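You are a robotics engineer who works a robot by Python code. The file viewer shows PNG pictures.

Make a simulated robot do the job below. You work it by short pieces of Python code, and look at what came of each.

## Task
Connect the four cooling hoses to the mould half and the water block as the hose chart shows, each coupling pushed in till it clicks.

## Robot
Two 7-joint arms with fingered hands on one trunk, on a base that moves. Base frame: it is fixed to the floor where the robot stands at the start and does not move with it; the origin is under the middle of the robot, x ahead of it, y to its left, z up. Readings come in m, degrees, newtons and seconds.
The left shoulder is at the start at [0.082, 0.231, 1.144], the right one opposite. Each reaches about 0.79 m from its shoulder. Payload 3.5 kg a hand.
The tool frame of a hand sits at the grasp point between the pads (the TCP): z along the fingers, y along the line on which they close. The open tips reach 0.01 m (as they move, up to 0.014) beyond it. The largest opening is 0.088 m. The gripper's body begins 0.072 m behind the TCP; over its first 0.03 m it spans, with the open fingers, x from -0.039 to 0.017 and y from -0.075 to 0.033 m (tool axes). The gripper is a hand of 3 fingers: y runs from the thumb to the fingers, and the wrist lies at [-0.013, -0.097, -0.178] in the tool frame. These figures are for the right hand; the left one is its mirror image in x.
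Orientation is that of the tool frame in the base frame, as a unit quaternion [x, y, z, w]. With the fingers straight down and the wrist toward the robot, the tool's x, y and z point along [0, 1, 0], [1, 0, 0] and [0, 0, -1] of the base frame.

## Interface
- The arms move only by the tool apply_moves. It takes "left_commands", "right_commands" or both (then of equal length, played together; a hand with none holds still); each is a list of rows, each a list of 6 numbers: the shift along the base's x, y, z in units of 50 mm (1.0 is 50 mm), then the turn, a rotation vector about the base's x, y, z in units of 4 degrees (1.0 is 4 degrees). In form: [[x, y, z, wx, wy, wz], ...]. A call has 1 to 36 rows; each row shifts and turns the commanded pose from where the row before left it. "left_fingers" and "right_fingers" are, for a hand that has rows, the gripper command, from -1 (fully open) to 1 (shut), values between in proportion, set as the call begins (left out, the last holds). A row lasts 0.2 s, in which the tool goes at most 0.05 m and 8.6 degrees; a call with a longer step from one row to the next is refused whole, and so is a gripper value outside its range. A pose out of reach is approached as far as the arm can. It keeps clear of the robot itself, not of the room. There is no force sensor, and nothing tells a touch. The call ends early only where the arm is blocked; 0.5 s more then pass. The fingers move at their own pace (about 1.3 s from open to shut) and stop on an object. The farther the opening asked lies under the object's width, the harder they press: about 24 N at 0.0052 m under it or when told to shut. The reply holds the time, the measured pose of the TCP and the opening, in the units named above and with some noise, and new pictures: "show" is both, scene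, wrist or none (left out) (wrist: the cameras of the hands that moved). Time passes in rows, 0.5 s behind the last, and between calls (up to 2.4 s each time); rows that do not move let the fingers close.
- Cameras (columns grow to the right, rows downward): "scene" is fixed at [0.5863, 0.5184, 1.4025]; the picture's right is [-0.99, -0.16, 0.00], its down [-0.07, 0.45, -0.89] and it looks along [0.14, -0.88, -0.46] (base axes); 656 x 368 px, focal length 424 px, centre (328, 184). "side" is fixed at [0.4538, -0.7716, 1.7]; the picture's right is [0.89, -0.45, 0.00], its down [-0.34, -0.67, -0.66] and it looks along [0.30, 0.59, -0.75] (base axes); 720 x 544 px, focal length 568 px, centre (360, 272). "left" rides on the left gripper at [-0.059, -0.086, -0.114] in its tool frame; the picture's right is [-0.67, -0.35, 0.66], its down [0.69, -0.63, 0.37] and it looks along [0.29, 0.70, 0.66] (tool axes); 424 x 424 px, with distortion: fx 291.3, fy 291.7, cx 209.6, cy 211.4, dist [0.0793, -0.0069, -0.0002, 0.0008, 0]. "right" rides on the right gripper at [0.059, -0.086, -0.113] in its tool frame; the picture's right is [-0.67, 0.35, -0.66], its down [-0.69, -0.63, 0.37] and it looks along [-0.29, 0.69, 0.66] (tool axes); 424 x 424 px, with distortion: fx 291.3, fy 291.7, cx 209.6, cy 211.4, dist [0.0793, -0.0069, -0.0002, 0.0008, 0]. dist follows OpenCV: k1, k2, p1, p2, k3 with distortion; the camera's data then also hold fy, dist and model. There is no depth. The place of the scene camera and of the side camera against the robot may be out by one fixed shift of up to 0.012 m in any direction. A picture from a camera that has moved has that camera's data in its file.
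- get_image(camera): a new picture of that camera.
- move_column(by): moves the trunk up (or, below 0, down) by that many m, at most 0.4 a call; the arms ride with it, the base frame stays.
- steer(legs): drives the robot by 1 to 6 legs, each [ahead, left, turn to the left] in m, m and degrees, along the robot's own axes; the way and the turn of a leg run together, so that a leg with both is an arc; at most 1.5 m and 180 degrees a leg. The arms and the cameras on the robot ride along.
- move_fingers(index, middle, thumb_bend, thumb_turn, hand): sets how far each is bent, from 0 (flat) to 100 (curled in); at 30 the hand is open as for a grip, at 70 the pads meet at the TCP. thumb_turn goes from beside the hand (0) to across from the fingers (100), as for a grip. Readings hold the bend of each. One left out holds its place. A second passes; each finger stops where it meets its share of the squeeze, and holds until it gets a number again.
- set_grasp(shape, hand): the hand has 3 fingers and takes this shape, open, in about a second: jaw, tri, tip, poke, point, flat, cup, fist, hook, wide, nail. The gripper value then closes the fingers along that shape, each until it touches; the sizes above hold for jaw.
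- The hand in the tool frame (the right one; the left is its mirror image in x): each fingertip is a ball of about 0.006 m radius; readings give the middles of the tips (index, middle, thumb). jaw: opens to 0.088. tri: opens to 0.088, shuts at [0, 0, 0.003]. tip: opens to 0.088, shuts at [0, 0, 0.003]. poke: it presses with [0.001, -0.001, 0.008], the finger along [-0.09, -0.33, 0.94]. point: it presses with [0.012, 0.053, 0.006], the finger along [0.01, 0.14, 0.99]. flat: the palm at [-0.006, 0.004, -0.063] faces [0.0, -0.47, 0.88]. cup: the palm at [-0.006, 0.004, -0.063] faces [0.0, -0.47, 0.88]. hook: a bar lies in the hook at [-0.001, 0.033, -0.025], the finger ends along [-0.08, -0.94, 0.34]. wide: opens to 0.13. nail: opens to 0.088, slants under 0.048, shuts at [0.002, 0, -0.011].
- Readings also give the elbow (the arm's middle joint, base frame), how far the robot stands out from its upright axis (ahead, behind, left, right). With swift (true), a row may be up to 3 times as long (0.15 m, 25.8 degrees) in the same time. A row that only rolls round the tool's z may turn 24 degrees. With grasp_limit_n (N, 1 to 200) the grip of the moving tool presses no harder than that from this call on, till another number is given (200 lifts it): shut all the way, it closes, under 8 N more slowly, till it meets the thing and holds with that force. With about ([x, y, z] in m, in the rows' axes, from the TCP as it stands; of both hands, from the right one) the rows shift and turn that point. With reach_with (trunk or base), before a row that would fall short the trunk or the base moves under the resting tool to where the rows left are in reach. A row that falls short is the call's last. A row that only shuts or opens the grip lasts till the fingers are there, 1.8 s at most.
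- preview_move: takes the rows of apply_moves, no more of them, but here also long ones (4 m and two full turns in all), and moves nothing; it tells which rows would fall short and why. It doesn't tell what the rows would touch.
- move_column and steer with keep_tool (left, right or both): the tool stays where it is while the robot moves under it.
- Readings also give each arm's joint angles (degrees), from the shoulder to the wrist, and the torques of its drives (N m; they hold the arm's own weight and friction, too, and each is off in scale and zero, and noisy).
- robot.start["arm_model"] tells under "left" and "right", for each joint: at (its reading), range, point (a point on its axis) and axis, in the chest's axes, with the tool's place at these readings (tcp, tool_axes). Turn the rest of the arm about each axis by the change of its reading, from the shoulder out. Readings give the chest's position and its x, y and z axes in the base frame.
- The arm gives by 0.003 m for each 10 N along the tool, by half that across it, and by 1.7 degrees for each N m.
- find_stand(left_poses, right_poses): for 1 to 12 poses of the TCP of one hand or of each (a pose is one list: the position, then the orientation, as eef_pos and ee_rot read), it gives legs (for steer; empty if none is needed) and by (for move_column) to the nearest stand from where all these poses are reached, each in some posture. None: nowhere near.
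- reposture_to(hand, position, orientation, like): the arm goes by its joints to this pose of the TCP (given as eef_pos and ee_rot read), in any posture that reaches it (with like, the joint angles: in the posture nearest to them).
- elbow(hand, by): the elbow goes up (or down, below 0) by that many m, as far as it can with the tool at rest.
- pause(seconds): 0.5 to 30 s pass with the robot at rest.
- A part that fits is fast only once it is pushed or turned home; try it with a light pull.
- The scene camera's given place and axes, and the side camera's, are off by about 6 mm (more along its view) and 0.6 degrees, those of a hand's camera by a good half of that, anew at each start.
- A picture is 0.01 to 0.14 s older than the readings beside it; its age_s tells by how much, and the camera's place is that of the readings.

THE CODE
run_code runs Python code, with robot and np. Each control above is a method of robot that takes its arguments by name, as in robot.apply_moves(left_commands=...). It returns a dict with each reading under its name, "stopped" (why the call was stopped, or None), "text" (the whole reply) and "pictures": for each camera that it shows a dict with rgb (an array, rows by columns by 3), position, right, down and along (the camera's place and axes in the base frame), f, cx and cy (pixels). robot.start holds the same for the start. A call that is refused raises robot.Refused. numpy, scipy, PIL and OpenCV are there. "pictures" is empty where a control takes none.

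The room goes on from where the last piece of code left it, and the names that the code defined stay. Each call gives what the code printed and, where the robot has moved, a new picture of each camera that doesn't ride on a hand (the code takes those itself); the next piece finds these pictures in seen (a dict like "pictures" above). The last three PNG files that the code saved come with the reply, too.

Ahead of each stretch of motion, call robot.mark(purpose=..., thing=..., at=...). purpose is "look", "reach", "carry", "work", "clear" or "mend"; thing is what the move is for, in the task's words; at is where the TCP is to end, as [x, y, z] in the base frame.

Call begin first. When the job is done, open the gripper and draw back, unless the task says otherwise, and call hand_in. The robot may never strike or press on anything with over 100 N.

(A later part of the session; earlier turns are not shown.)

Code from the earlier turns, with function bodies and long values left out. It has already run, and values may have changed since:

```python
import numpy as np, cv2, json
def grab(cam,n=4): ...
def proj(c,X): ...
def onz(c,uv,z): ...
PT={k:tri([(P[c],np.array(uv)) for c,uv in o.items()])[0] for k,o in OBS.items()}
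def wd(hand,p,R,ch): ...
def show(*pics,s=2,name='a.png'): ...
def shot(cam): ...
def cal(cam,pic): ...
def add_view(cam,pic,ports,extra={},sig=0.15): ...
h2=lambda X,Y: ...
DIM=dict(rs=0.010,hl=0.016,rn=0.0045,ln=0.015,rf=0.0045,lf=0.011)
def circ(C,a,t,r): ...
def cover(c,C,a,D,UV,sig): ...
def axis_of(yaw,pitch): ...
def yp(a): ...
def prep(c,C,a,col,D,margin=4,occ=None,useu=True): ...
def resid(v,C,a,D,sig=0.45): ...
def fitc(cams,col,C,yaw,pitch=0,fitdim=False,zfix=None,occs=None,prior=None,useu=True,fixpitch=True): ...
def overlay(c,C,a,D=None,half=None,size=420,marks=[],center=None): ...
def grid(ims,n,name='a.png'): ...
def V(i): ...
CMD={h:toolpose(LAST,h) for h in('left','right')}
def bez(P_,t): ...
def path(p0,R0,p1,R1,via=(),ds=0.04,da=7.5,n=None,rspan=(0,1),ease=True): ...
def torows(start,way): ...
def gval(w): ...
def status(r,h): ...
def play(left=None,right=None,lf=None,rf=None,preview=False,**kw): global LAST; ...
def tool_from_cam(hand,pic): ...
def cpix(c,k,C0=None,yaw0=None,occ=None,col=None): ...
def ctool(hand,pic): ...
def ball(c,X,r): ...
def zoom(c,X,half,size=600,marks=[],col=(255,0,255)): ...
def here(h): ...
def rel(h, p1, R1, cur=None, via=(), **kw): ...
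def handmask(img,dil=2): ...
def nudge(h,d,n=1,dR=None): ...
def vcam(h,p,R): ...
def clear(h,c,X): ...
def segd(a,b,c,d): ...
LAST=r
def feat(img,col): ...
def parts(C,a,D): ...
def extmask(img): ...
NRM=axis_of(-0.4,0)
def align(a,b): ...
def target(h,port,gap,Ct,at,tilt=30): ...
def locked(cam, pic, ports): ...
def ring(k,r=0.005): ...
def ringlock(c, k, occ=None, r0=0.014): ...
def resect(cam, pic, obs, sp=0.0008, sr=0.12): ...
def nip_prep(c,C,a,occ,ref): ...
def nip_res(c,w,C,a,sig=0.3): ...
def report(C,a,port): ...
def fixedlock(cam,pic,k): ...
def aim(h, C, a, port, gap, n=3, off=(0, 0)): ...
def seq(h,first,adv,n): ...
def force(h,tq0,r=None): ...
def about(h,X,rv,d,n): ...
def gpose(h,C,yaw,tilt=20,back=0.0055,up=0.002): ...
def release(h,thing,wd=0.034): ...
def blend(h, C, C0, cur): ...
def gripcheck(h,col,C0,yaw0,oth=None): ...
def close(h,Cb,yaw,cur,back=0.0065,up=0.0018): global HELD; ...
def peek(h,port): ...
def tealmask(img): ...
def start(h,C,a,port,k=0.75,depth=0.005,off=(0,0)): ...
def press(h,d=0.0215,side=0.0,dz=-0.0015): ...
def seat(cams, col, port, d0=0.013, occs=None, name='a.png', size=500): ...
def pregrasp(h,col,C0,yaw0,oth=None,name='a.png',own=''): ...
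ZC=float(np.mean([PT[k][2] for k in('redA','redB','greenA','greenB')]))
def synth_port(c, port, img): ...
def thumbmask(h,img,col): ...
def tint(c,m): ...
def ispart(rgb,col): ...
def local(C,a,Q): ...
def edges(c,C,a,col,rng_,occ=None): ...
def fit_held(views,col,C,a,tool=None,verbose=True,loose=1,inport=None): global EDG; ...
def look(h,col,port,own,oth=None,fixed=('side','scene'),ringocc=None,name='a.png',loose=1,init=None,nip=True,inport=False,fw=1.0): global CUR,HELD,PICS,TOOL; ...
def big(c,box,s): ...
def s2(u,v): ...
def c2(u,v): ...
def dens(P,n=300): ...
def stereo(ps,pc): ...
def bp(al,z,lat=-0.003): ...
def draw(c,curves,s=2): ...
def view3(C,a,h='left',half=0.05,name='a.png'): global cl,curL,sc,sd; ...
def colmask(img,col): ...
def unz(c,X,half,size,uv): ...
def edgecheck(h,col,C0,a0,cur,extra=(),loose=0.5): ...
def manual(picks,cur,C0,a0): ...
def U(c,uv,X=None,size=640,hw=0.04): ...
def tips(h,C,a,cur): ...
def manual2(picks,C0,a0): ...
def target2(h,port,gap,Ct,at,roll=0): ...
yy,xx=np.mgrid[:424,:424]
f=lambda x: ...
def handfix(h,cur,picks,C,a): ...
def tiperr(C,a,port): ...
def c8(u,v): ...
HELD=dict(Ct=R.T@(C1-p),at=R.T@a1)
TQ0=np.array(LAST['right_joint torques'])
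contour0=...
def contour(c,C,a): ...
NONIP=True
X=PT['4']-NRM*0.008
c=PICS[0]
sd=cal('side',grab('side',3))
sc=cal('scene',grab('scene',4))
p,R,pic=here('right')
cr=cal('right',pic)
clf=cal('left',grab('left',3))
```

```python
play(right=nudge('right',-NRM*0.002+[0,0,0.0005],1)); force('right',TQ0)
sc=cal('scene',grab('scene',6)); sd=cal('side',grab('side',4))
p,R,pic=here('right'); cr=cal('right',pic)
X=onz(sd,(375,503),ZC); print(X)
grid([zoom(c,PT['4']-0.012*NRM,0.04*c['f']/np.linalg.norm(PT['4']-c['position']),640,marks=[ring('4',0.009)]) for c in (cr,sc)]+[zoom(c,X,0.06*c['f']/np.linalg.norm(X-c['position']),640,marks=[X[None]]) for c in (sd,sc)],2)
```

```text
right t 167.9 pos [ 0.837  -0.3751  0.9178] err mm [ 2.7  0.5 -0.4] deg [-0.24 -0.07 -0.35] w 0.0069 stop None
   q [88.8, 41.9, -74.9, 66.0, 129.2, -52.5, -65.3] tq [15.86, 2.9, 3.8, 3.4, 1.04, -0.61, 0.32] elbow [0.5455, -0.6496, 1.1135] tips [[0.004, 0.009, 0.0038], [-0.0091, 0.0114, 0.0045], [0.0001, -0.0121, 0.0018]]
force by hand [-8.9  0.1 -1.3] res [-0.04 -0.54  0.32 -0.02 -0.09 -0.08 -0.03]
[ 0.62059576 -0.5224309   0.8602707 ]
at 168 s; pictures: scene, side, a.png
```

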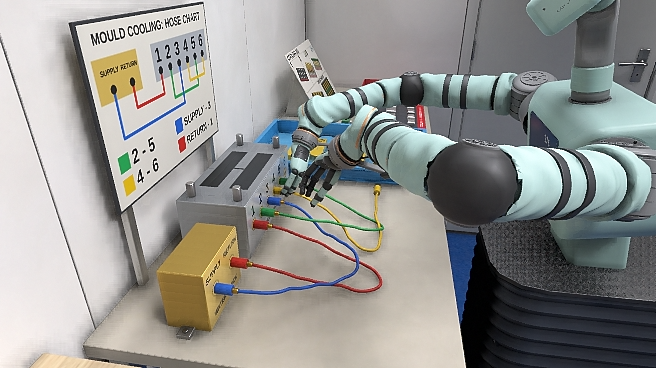

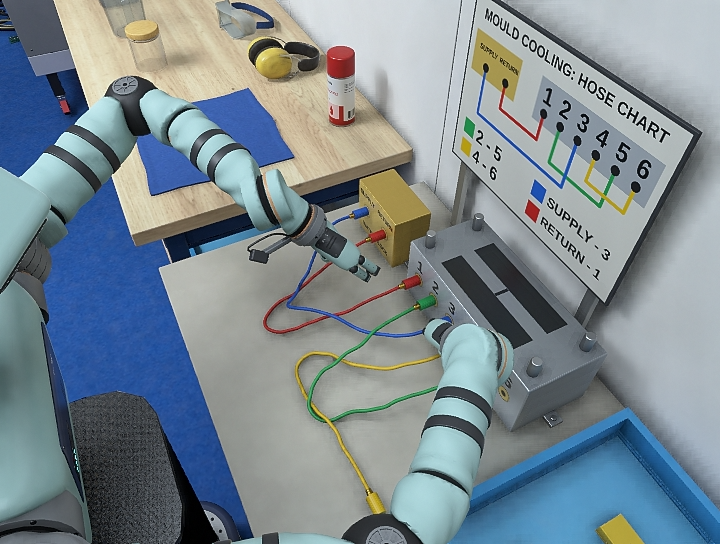

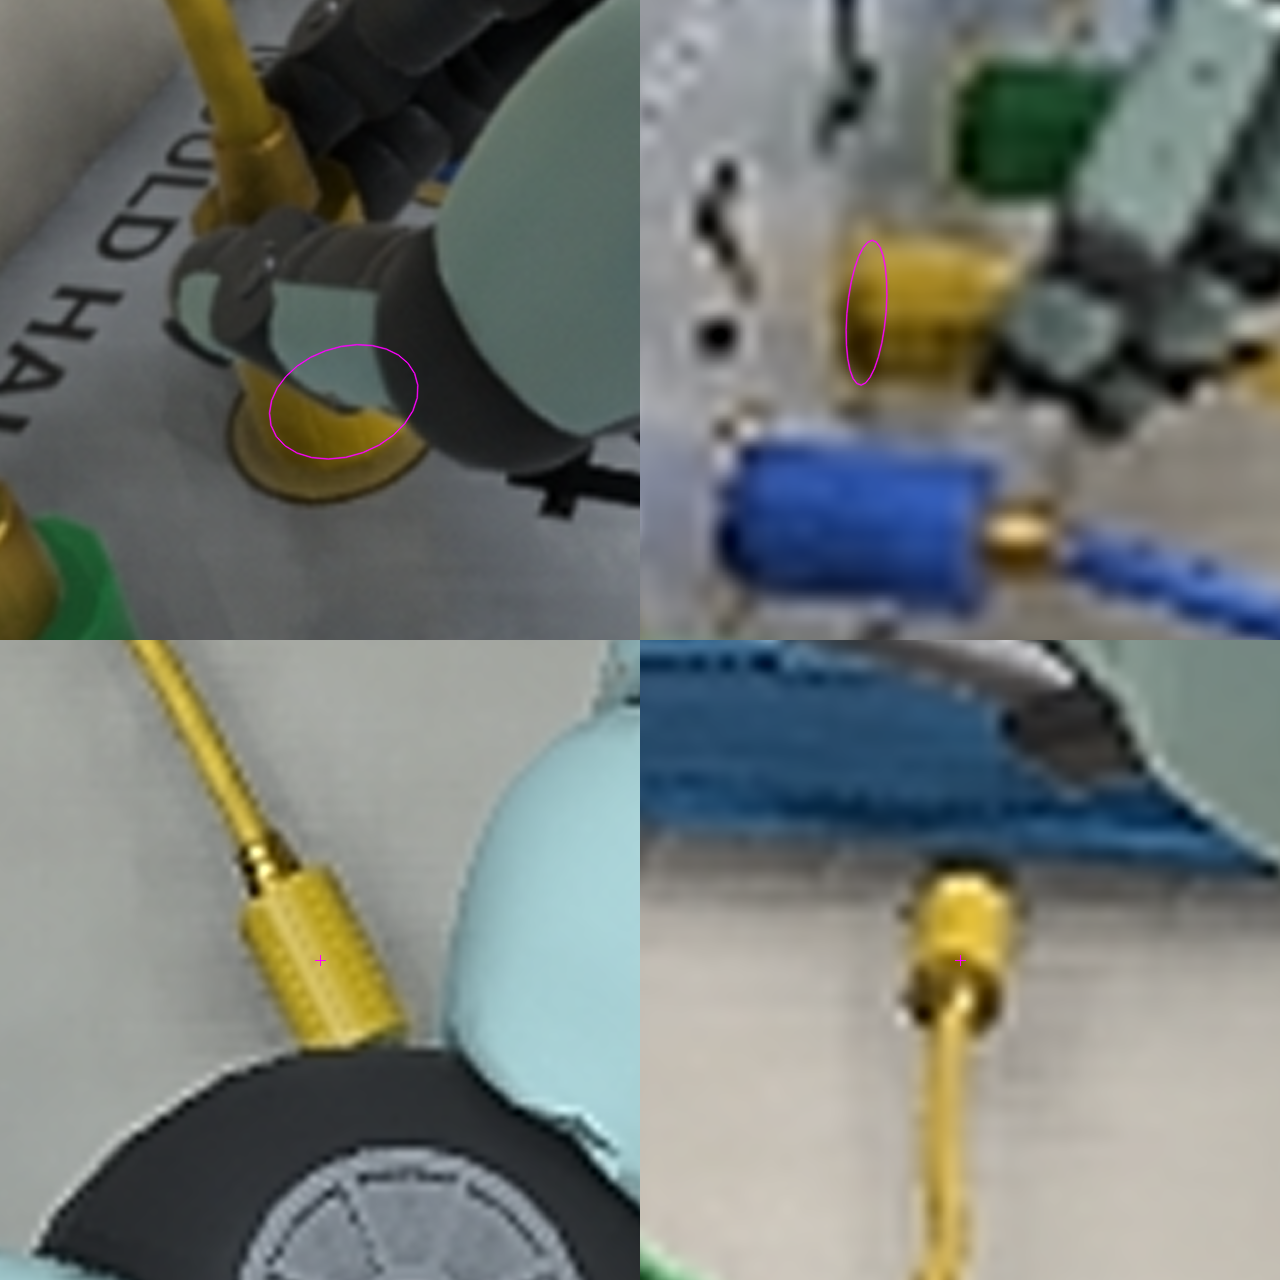

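```python
NONIP=True
dark=(sd['rgb'].max(2)<90)&(np.arange(544)[:,None]>508)
occ=cv2.dilate(dark.astype(np.uint8),np.ones((3,3),np.uint8))>0
Cy,ay,_=fitc([sd,sc],'yellow',X,-88,zfix=ZC,occs=[occ,np.zeros(sc['rgb'].shape[:2],bool)],useu=False)
NONIP=False
print(Cy.round(4),yp(ay))
grid([overlay(c,Cy,ay,size=640,half=0.05*c['f']/np.linalg.norm(Cy-c['position'])) for c in (sd,sc)],2)
CH=(np.array(LAST['chest position']),np.array(LAST['chest axes']).T)
yw=yp(ay)[0]
for tl in (15,21,25):
    pg,Rg=gpose('right',Cy,yw+7,tl,back=0.0115,up=0.0015); print(tl,pg.round(4),wd('right',pg,Rg,CH),'wrist',(pg+Rg@[-0.013,-0.097,-0.178]).round(3),'cam',(pg+Rg@[0.059,-0.086,-0.113]).round(3))
Ct=np.array([-12,-2,9])*1e-3; at=np.array([-0.88,-0.172,0.443]); at/=np.linalg.norm(at)
for roll in (-15,0,15):
    pt,Rt=target2('right','6',0.011,Ct,at,roll); print(roll,pt.round(4),wd('right',pt,Rt,CH),wd('right',pt+NRM*0.035,Rt,CH))
print(HELD, CMD['right'])
```

```text
[ 0.6199 -0.5257  0.8603] (np.float64(-90.5460305988047), np.float64(-0.019182656198493662))
15 [ 0.6191 -0.5142  0.8618] 0.283667590044182 wrist [ 0.519 -0.492  1.037] cam [ 0.524 -0.438  0.956]
21 [ 0.6191 -0.5142  0.8618] 0.28782495893087345 wrist [ 0.517 -0.474  1.033] cam [ 0.523 -0.429  0.946]
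25 [ 0.6191 -0.5142  0.8618] 0.29148409753197563 wrist [ 0.516 -0.462  1.029] cam [ 0.522 -0.423  0.939]
-15 [ 0.8111 -0.479   0.9181] 0.5049433797010603 0.5399033991880606
0 [ 0.8111 -0.4797  0.9181] 0.506354515953806 0.5412233915655404
15 [ 0.8111 -0.4804  0.9178] 0.5134933298909646 0.5479080795109744
{'Ct': array([-0.00919349, -0.00193487,  0.00823681]), 'at': array([-0.86904462, -0.18643931,  0.45825957])} (array([ 0.83426772, -0.37562475,  0.91820267]), array([[-0.87451209, -0.17092457,  0.45388698],
       [-0.14841213,  0.98525896,  0.08508014],
       [-0.4617385 ,  0.00704128, -0.88698815]]))
at 168 s; pictures: a.png
```

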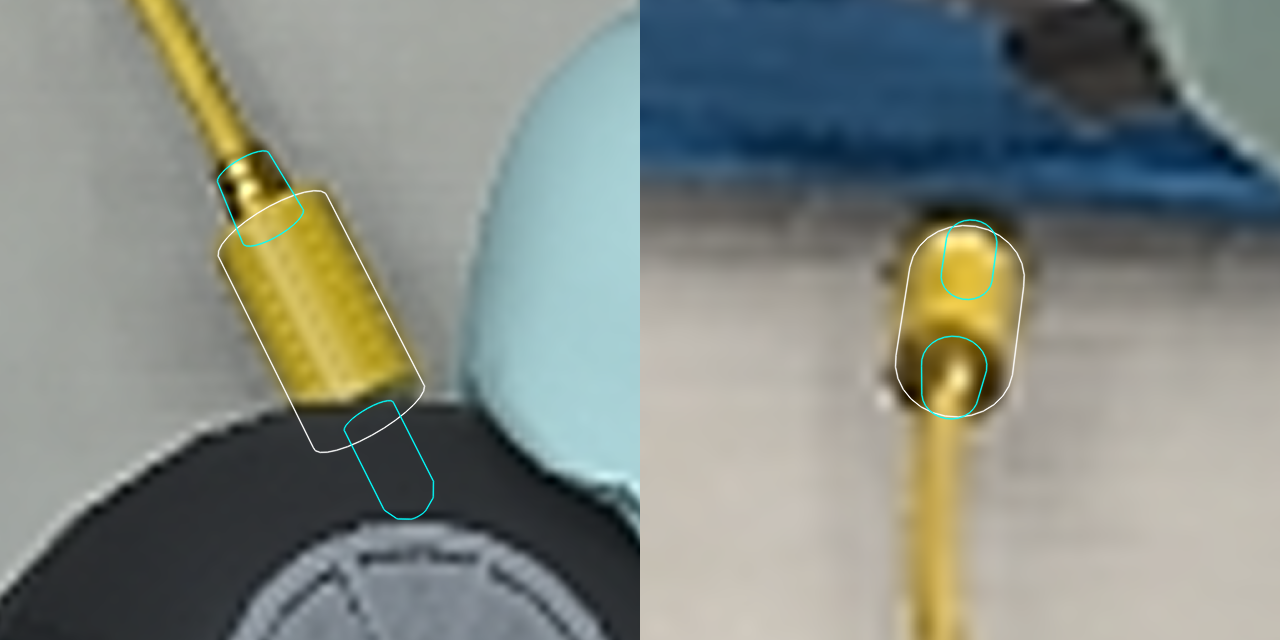

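```python
Cy=np.array([0.6200,-0.5246,0.8602]); yw=-90.0; ay=axis_of(yw,0)
pg,Rg=gpose('right',Cy,yw+7,21,back=0.0115,up=0.0015)
ppre=pg-0.020*Rg[:,2]
pc,Rc=CMD['right']
p0=pc+NRM*0.003  # unload
pl=p0-0.034*Rc[:,2]
w1=path(p0,Rc,pl,Rc,n=3,ease=False)
w2=path(pl,Rc,ppre,Rg,via=[pl-0.03*Rc[:,2]+[-0.02,0,0.0],ppre+[0.02,0.015,0.05]],ds=0.035,da=7.5)
print(len(w2)); print([round(wd('right',p,R,CH),3) for p,R in w2]); print(np.array([p for p,R in w2]).round(3))
play(right=w1+w2+[(pg,Rg)],preview=True);
```

```text
17
[np.float64(0.507), np.float64(0.492), np.float64(0.473), np.float64(0.452), np.float64(0.429), np.float64(0.406), np.float64(0.384), np.float64(0.363), np.float64(0.344), np.float64(0.327), np.float64(0.312), np.float64(0.301), np.float64(0.292), np.float64(0.286), np.float64(0.283), np.float64(0.283), np.float64(0.284)]
[[ 0.815 -0.38   0.952]
 [ 0.806 -0.384  0.955]
 [ 0.794 -0.389  0.956]
 [ 0.781 -0.396  0.956]
 [ 0.766 -0.405  0.955]
 [ 0.75  -0.414  0.952]
 [ 0.735 -0.425  0.949]
 [ 0.718 -0.435  0.944]
 [ 0.702 -0.446  0.939]
 [ 0.687 -0.457  0.933]
 [ 0.672 -0.467  0.926]
 [ 0.658 -0.477  0.919]
 [ 0.646 -0.486  0.911]
 [ 0.636 -0.493  0.903]
 [ 0.627 -0.499  0.895]
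 [ 0.622 -0.504  0.887]
 [ 0.618 -0.506  0.88 ]]
every row is in reach
right fingertips at the last pose, as now bent (base frame): [[0.627, -0.509, 0.857], [0.631, -0.521, 0.862], [0.607, -0.515, 0.86]]
at 168 s; pictures: scene, side
```

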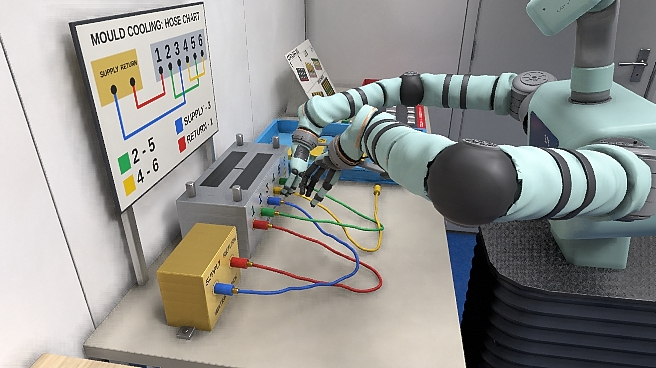

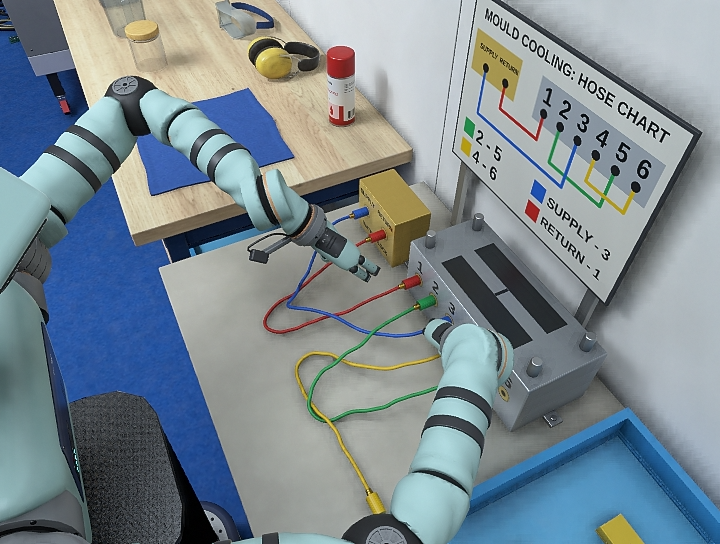

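```python
robot.mark(purpose='clear',thing='yellow hose coupling in port 4',at=[float(v) for v in pl])
play(right=[(p0,Rc)]*2,rf=gval(0.027))
play(right=w1)
robot.mark(purpose='reach',thing='second coupling of the yellow hose',at=[float(v) for v in pg])
play(right=w2,rf=gval(0.031))
C0,a0=Cy,ay
cur=view3(C0,a0,h='right')
```

```text
right t 168.8 pos [ 0.8363 -0.3762  0.9193] err mm [-1.  -0.6  1.1] deg [-0.16  0.05 -0.21] w 0.0268 stop None
   q [88.8, 41.6, -74.7, 65.2, 129.7, -53.2, -65.5] tq [17.05, 3.87, 5.17, 0.51, 0.29, 0.13, -0.09] elbow [0.5469, -0.6521, 1.1125] tips [[0.005, 0.0205, 0.0024], [-0.0088, 0.0201, 0.0032], [0.0006, -0.0209, 0.0023]]
right t 169.9 pos [ 0.8218 -0.3793  0.9493] err mm [-0.  -0.8  0.9] deg [-0.14  0.05 -0.32] w 0.0268 stop None
   q [92.3, 46.2, -76.7, 72.5, 129.9, -52.5, -60.5] tq [16.54, 3.96, 5.61, 0.13, 0.28, 0.14, -0.05] elbow [0.5413, -0.6643, 1.1396] tips [[0.0052, 0.0196, 0.0024], [-0.0088, 0.0201, 0.0032], [0.0, -0.0207, 0.0026]]
right t 173.7 pos [ 0.6186 -0.5069  0.8812] err mm [ 0.4 -0.9  0.8] deg [-0.15 -0.11  0.03] w 0.0302 stop None
   q [101.9, 60.5, -104.4, 135.1, 73.9, -101.6, 124.0] tq [12.38, 2.19, 3.95, 1.05, -0.29, -0.35, -0.05] elbow [0.5059, -0.72, 1.1903] tips [[0.0044, 0.0212, 0.0034], [-0.0087, 0.0221, 0.0028], [0.0001, -0.0215, 0.0029]]
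[ 0.6193 -0.5039  0.8809]
at 174 s; pictures: scene, side, a.png
```

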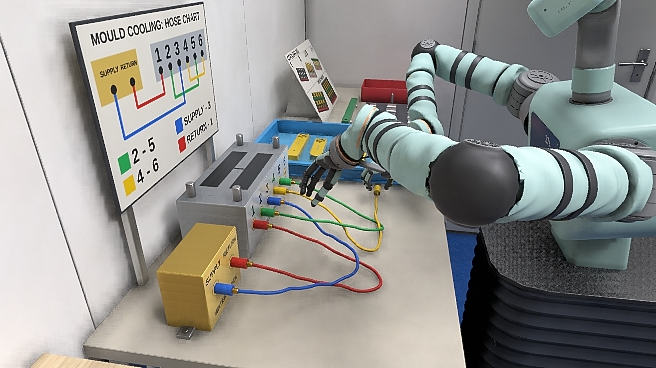

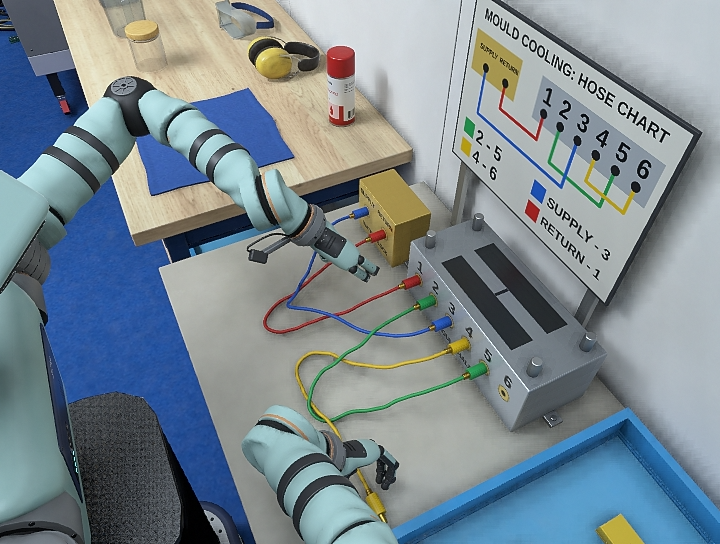

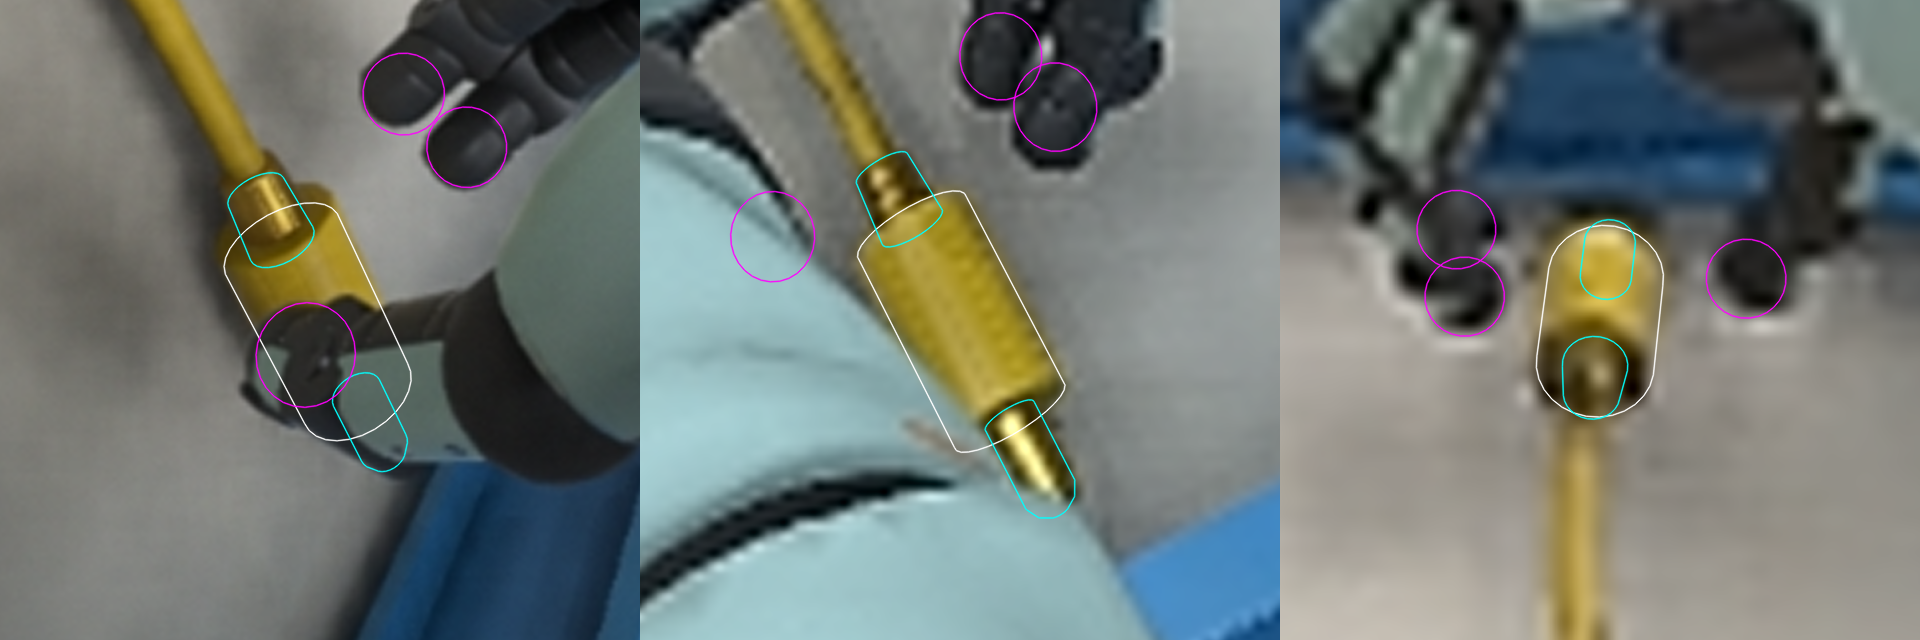

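```python
cur=here('right'); cl=cal('right',cur[2]); print(cur[0].round(4))
ims=[zoom(c,C0,0.04*c['f']/np.linalg.norm(C0-c['position']),640,marks=[(C0+s*a0)[None] for s in (-0.025,-0.015,0,0.015,0.0298)]) for c in (cl,sd,sc)]
ims+=[overlay(c,C0,a0,size=640,half=0.04*c['f']/np.linalg.norm(C0-c['position']),center=C0) for c in (cl,sd,sc)]
grid(ims,3); print(DIM)
```

```text
[ 0.6193 -0.5039  0.8809]
{'rs': 0.009, 'hl': 0.015, 'rn': 0.004, 'ln': 0.0148, 'rf': 0.0047, 'lf': 0.0095}
at 174 s; pictures: a.png
```

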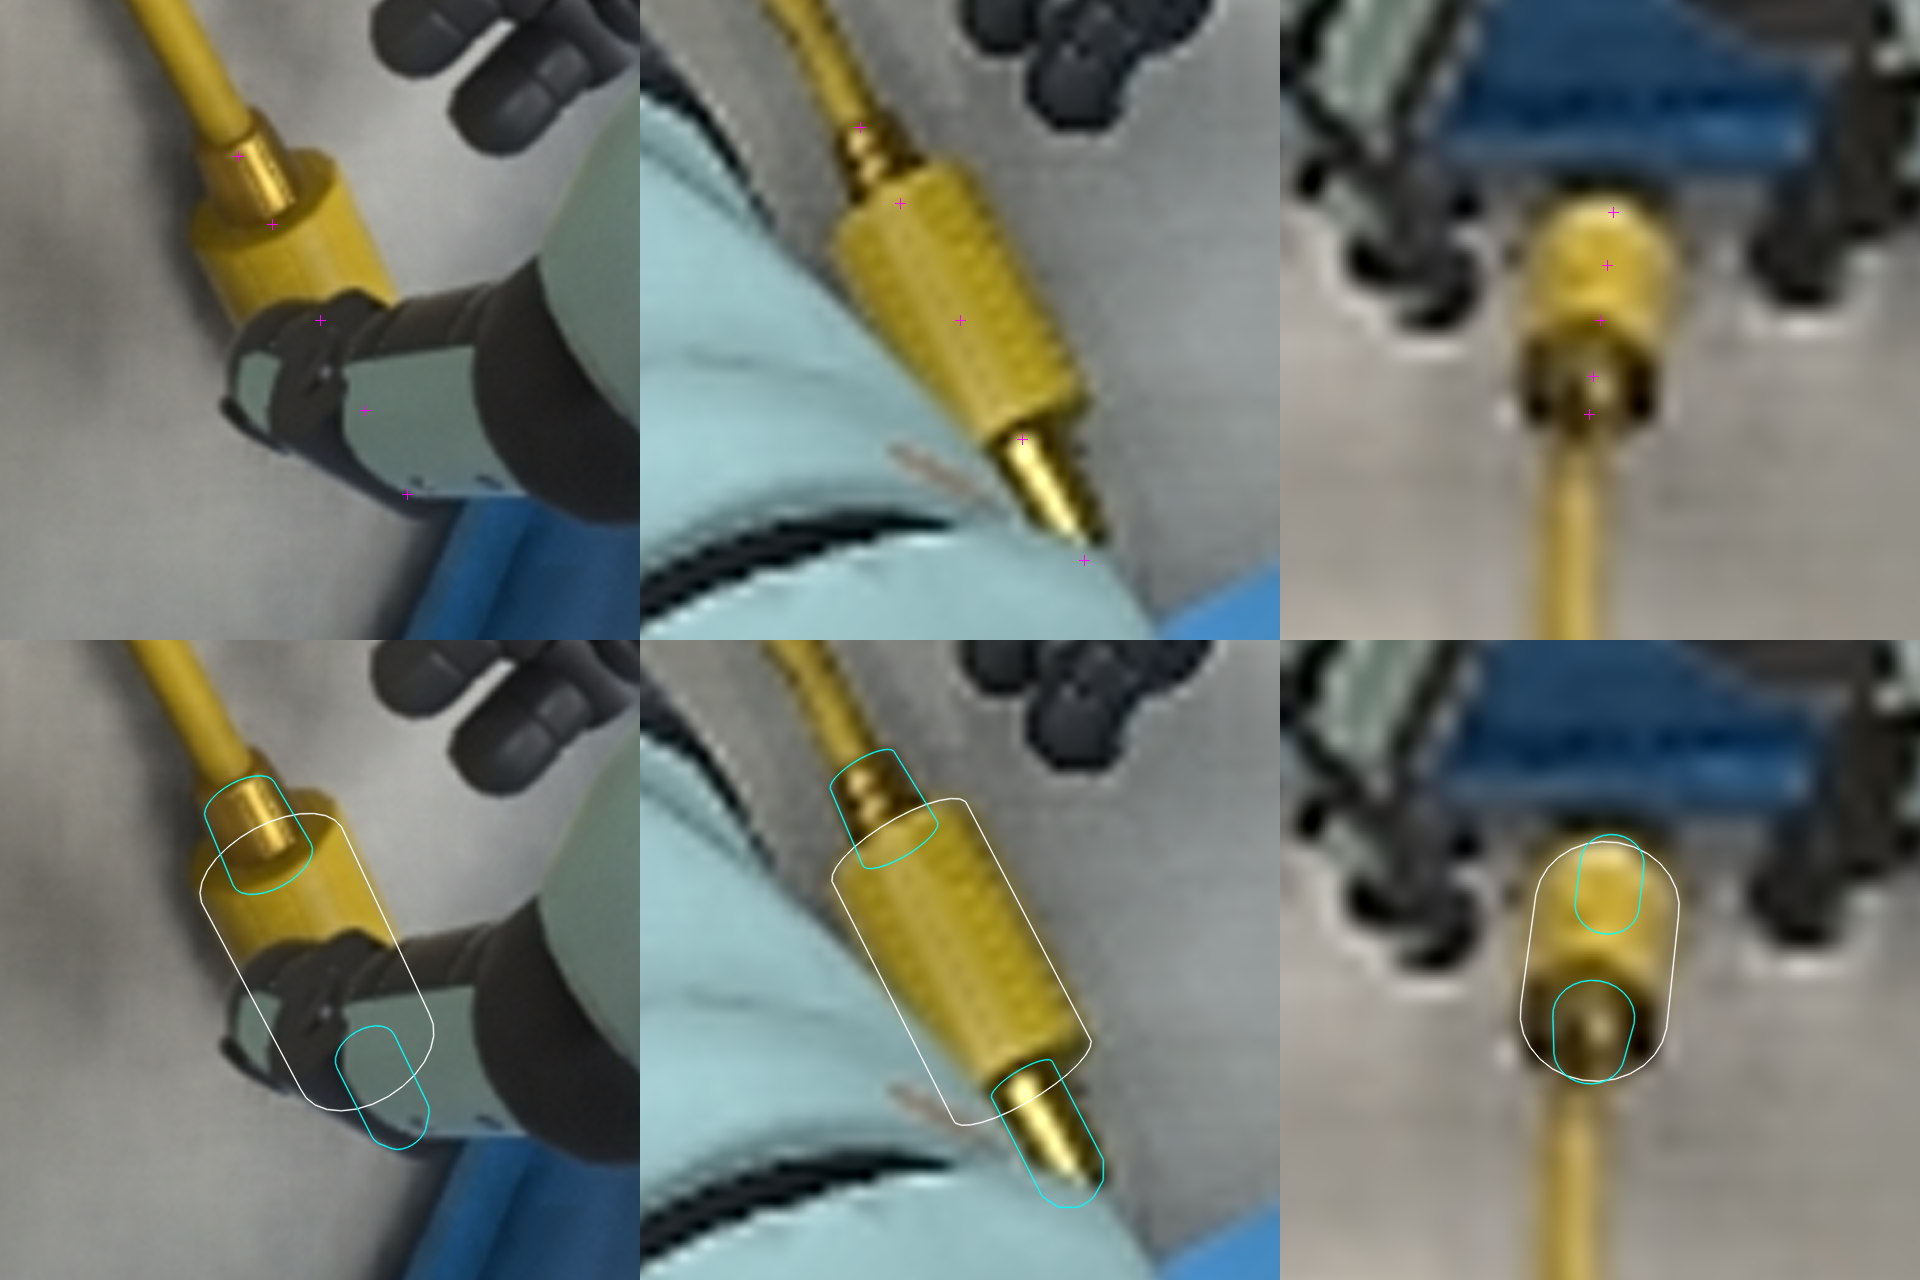

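```python
picks=[(sd,-0.015,U(sd,(257,200)),1),(sd,0.015,U(sd,(380,433)),1),(sc,-0.015,U(sc,(310,378)),0.7),(sc,0.015,U(sc,(323,266)),0.5)]
C1,a1=manual2(picks,C0,a0)
C1[2]=ZC; a1=axis_of(yp(a1)[0],0)
hp=[(-0.015,U(cl,(260.5,197))),(-0.0245,U(cl,(229,130)))]
cur2=handfix('right',cur,hp,C1,a1)
c2=dict(cl,position=cl['position']+cur2[0]-cur[0])
print('res',[(proj(c2,C1+s*a1)[0]-u).round(1) for s,u in hp])
tips('right',C1,a1,cur2)
Xs=[cur2[0]+cur2[1]@np.array(t) for t in LAST['right_fingertips']]
grid([overlay(c,C1,a1,size=640,marks=[ball(c,X,0.006) for X in Xs],half=0.05*c['f']/np.linalg.norm(C1-c['position'])) for c in(c2,sd,sc)],3)
```

```text
[ 6.201e+02 -5.240e+02  8.602e+02 -8.960e+01  3.000e-01] [ 0.  -0.1  0.   0.1  0.1  0.   0.   0.   0.   0.1  0.   0.   0.1]
hand shift [-0.8 -2.6  0.4] [ 0.4  0.2 -0.   0.8 -0.8 -2.6  0.4 -0.2  0.5  0.1]
res [array([0.3, 0.2]), array([-0. ,  0.6])]
  tcp s -17.5 right 1.5 u 21.0
  index s -22.8 right -19.2 u 16.2
  middle s -11.0 right -21.5 u 21.5
  thumb s -14.1 right 22.7 u 18.3
at 174 s; pictures: a.png
```

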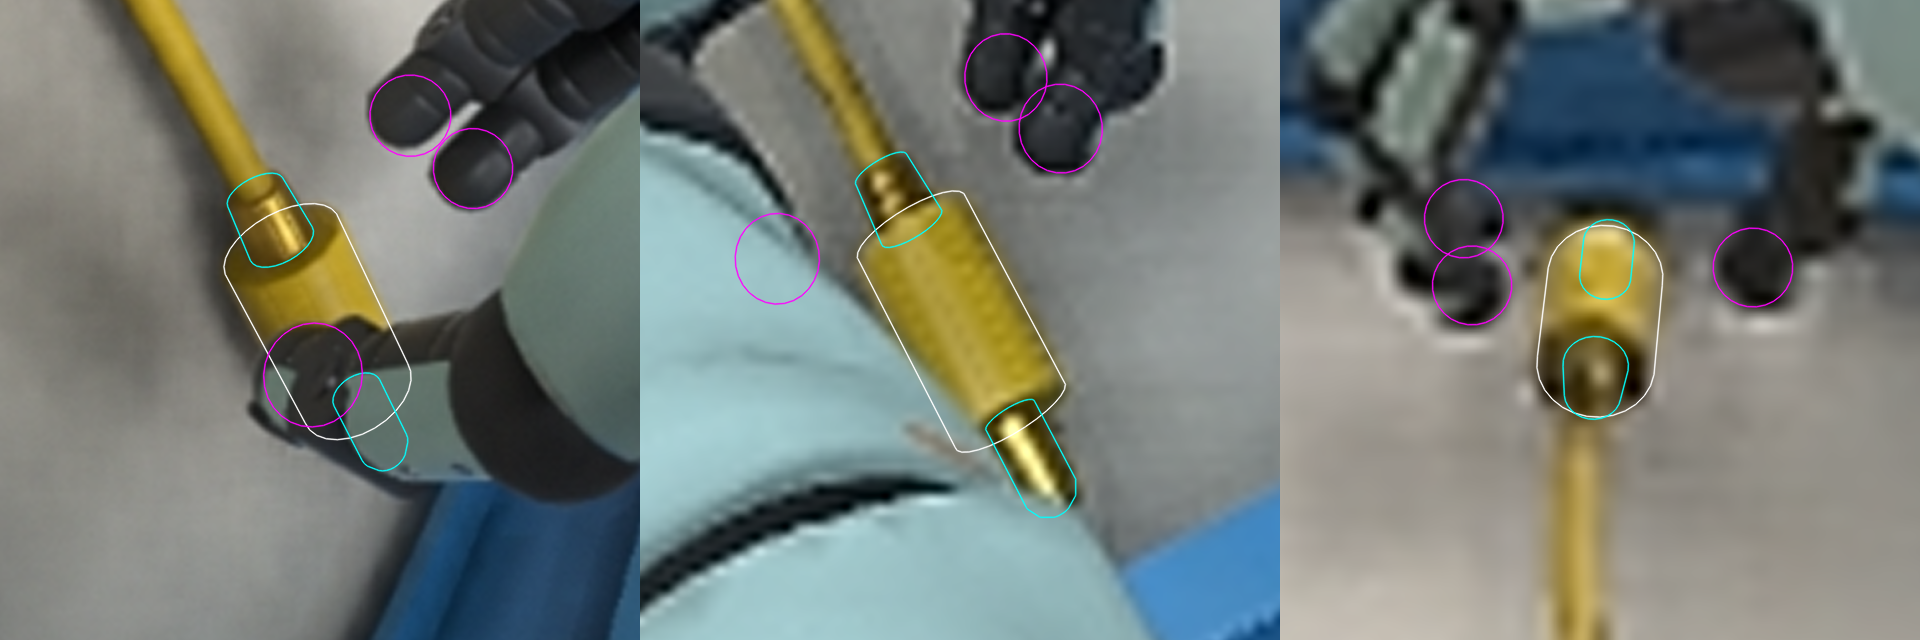

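```python
pg,Rg=gpose('right',C1,yp(a1)[0]+7,21,back=0.0115,up=0.0015)
robot.mark(purpose='reach',thing='second coupling of the yellow hose',at=[float(v) for v in pg])
w=rel('right',pg,Rg,cur=cur2,n=3)
play(right=w)
cur=here('right'); tips('right',C1,a1,(np.array(LAST['right_eef_pos']),cur[1])); 
C0,a0=C1,a1
cur=view3(C1,a1,h='right'); tips('right',C1,a1,cur)
```

```text
right t 174.7 pos [ 0.6177 -0.5099  0.8624] err mm [-1.1  2.1  1.6] deg [-0.13 -0.   -0.28] w 0.0301 stop None
   q [98.8, 60.1, -105.5, 134.1, 69.9, -100.9, 124.2] tq [10.69, 2.84, 3.47, 1.04, -0.1, -0.16, -0.14] elbow [0.5096, -0.724, 1.1752] tips [[0.0044, 0.0212, 0.0034], [-0.0087, 0.0221, 0.0028], [0.0001, -0.0215, 0.0029]]
  tcp s -14.1 right 2.3 u 2.1
  index s -19.4 right -18.4 u -2.7
  middle s -7.6 right -20.7 u 2.6
  thumb s -10.8 right 23.5 u -0.6
[ 0.6182 -0.5116  0.8634]
  tcp s -12.5 right 1.8 u 3.2
  index s -17.8 right -18.9 u -1.6
  middle s -5.9 right -21.2 u 3.6
  thumb s -9.1 right 23.0 u 0.5
at 175 s; pictures: scene, side, a.png
```

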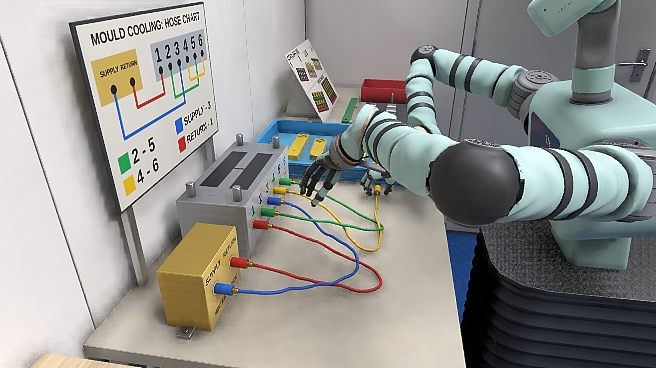

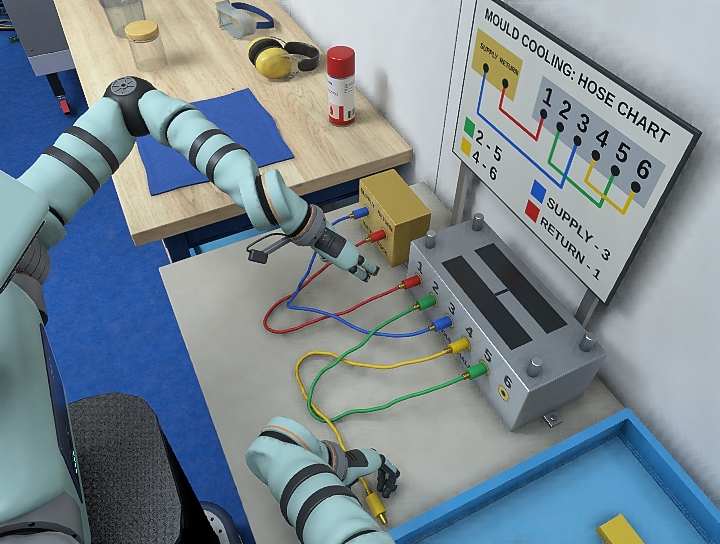

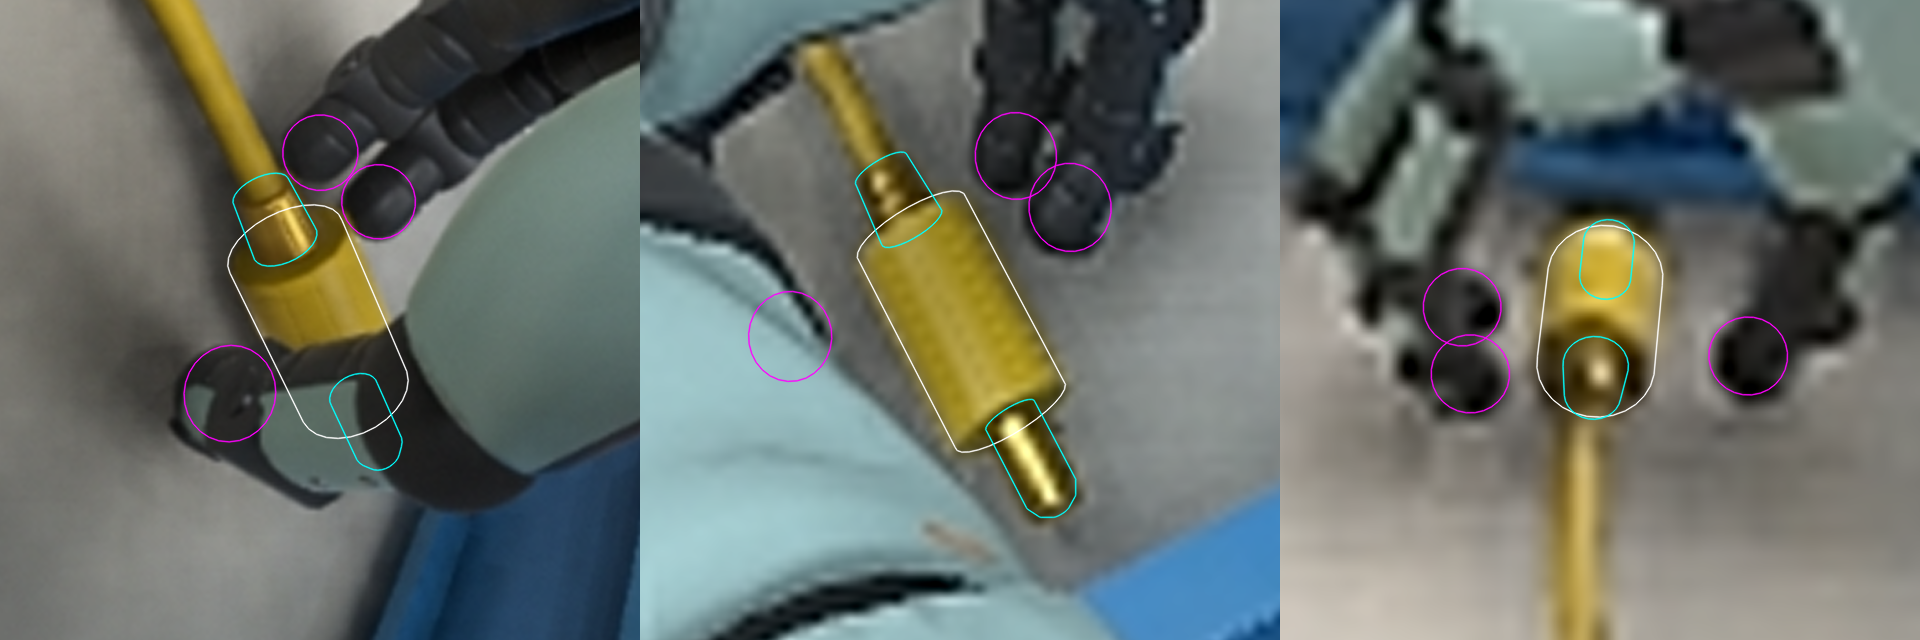

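```python
ims=[zoom(c,C0,0.04*c['f']/np.linalg.norm(C0-c['position']),640,marks=[(C0+s*a0)[None] for s in (-0.0245,-0.015,0,0.015,0.0298)]) for c in (cl,sd,sc)]
grid(ims,3)
```

```text
at 175 s; pictures: a.png
```

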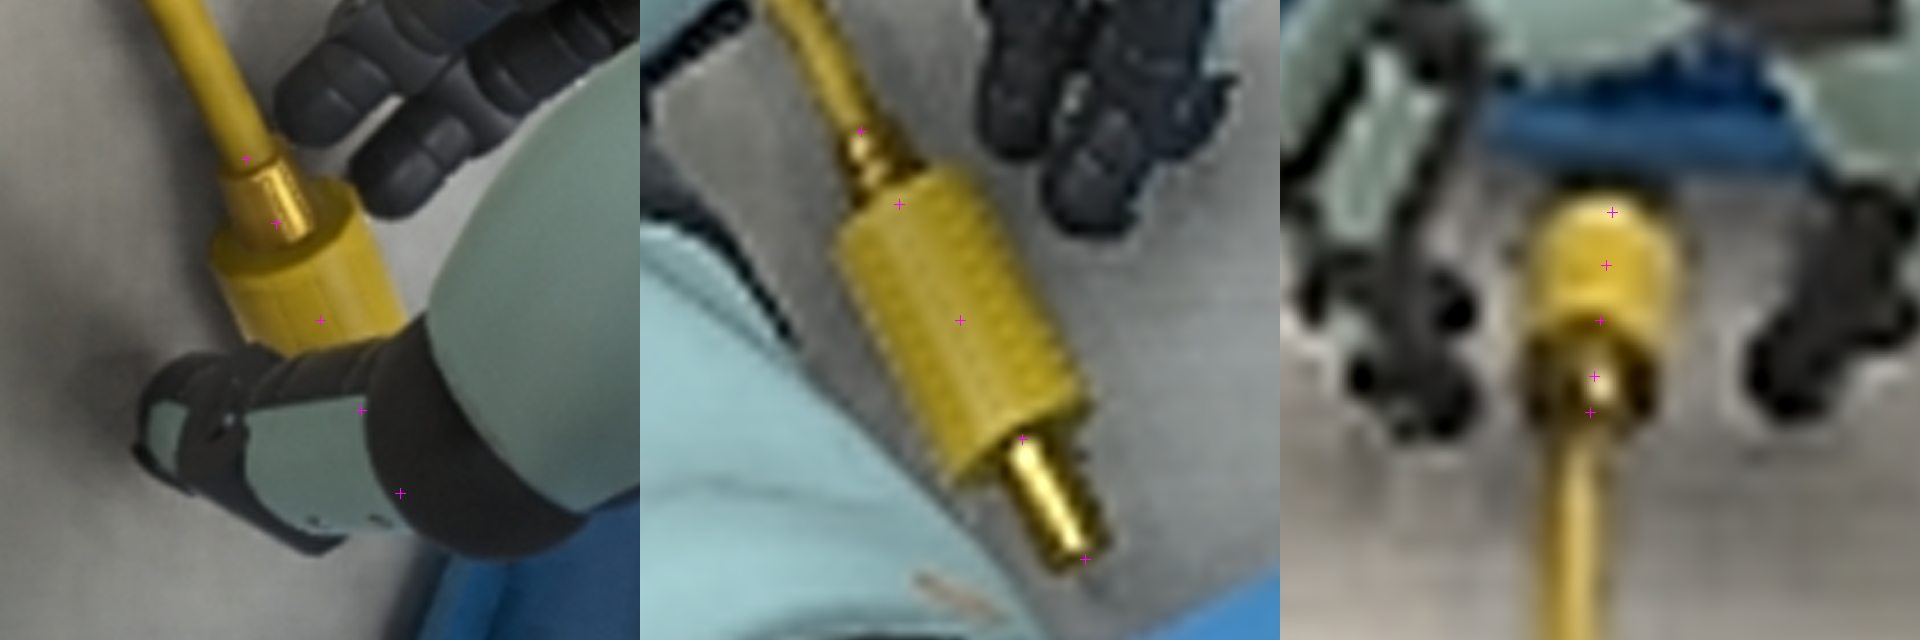

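```python
hp=[(-0.015,U(cl,(283,226))),(-0.0245,U(cl,(250,157)))]
cur2=handfix('right',cur,hp,C1,a1); tips('right',C1,a1,cur2)
print('pg-cur2',((pg-cur2[0])*1e3).round(1),'cmd-pg',((CMD['right'][0]-pg)*1e3).round(1))
```

```text
hand shift [-0.4  0.6 -0.4] [-0.3 -0.3  0.6  0.8 -0.4  0.6 -0.4  0.1 -1.4  0.8]
  tcp s -13.0 right 2.2 u 2.7
  index s -18.3 right -18.5 u -2.1
  middle s -6.5 right -20.8 u 3.2
  thumb s -9.6 right 23.5 u 0.0
pg-cur2 [ 1.3 -1.5 -1.2] cmd-pg [-0.2  0.5 -0.9]
at 175 s; pictures: none, as the robot has not moved
```

```python
w=nudge('right',[0.0012,-0.0014,-0.0008],1)
play(right=w*7,rf=1.0)
cur=view3(C1,a1,h='right'); tips('right',C1,a1,cur)
```

```text
right t 176.6 pos [ 0.6199 -0.513   0.8612] err mm [-0.1  0.4  1.2] deg [-0.23  0.09 -0.21] w 0.0104 stop None
   q [98.6, 60.3, -105.5, 133.8, 69.5, -100.5, 123.7] tq [11.61, 3.0, 3.41, 1.32, -0.1, -0.24, -0.03] elbow [0.5077, -0.7251, 1.1749] tips [[0.0031, 0.0101, 0.0023], [-0.0112, 0.0122, 0.0024], [0.0004, -0.0108, 0.002]]
[ 0.6201 -0.5115  0.8614]
  tcp s -12.5 right -0.1 u 1.1
  index s -15.8 right -9.9 u -2.1
  middle s -2.7 right -13.6 u 2.9
  thumb s -10.9 right 10.6 u -0.9
at 177 s; pictures: scene, side, a.png
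```

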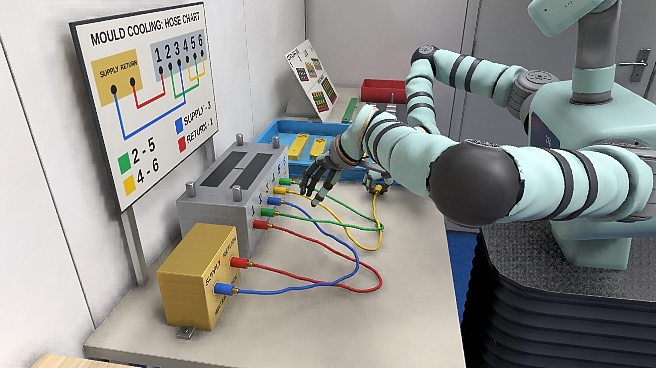

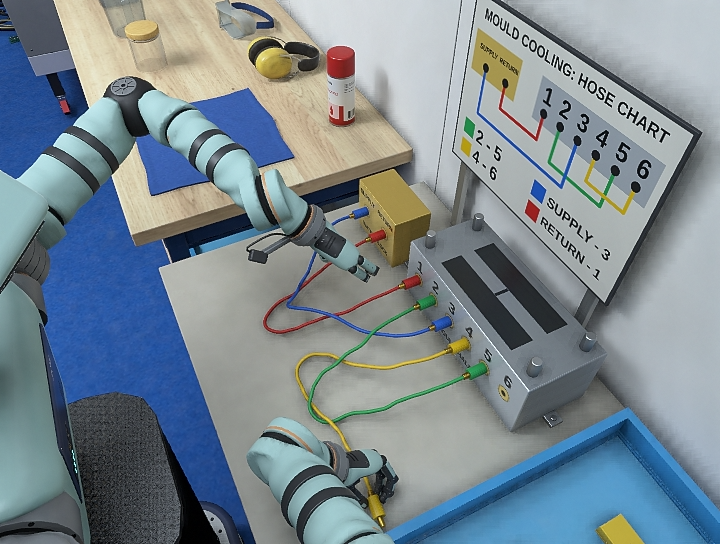

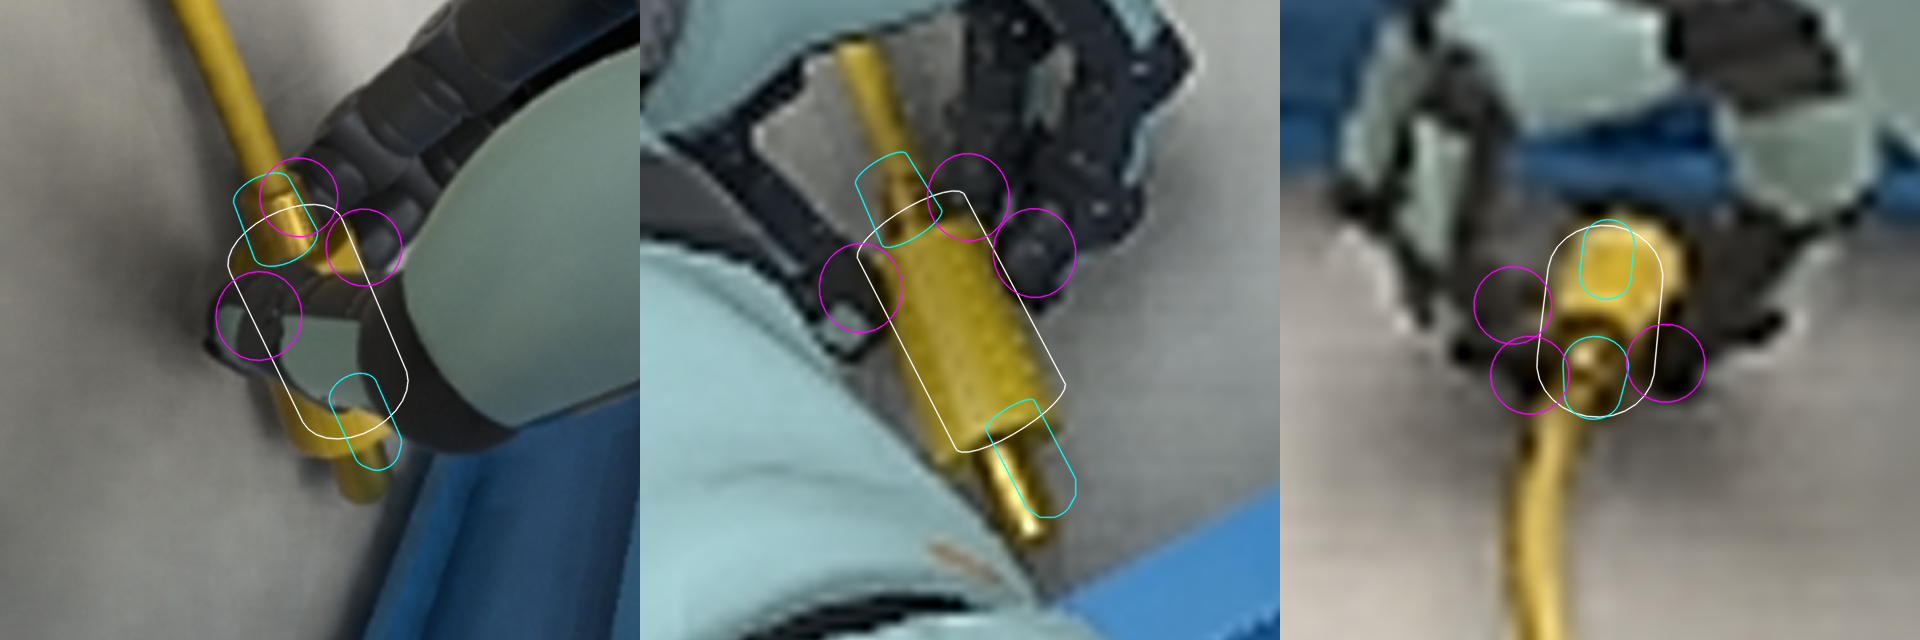

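```python
cur=view3(C1,a1,h='right')
ims=[zoom(c,C0,0.04*c['f']/np.linalg.norm(C0-c['position']),640) for c in (cl,sd,sc)]
grid(ims,3)
```

```text
[ 0.6201 -0.5115  0.8614]
at 177 s; pictures: a.png
```

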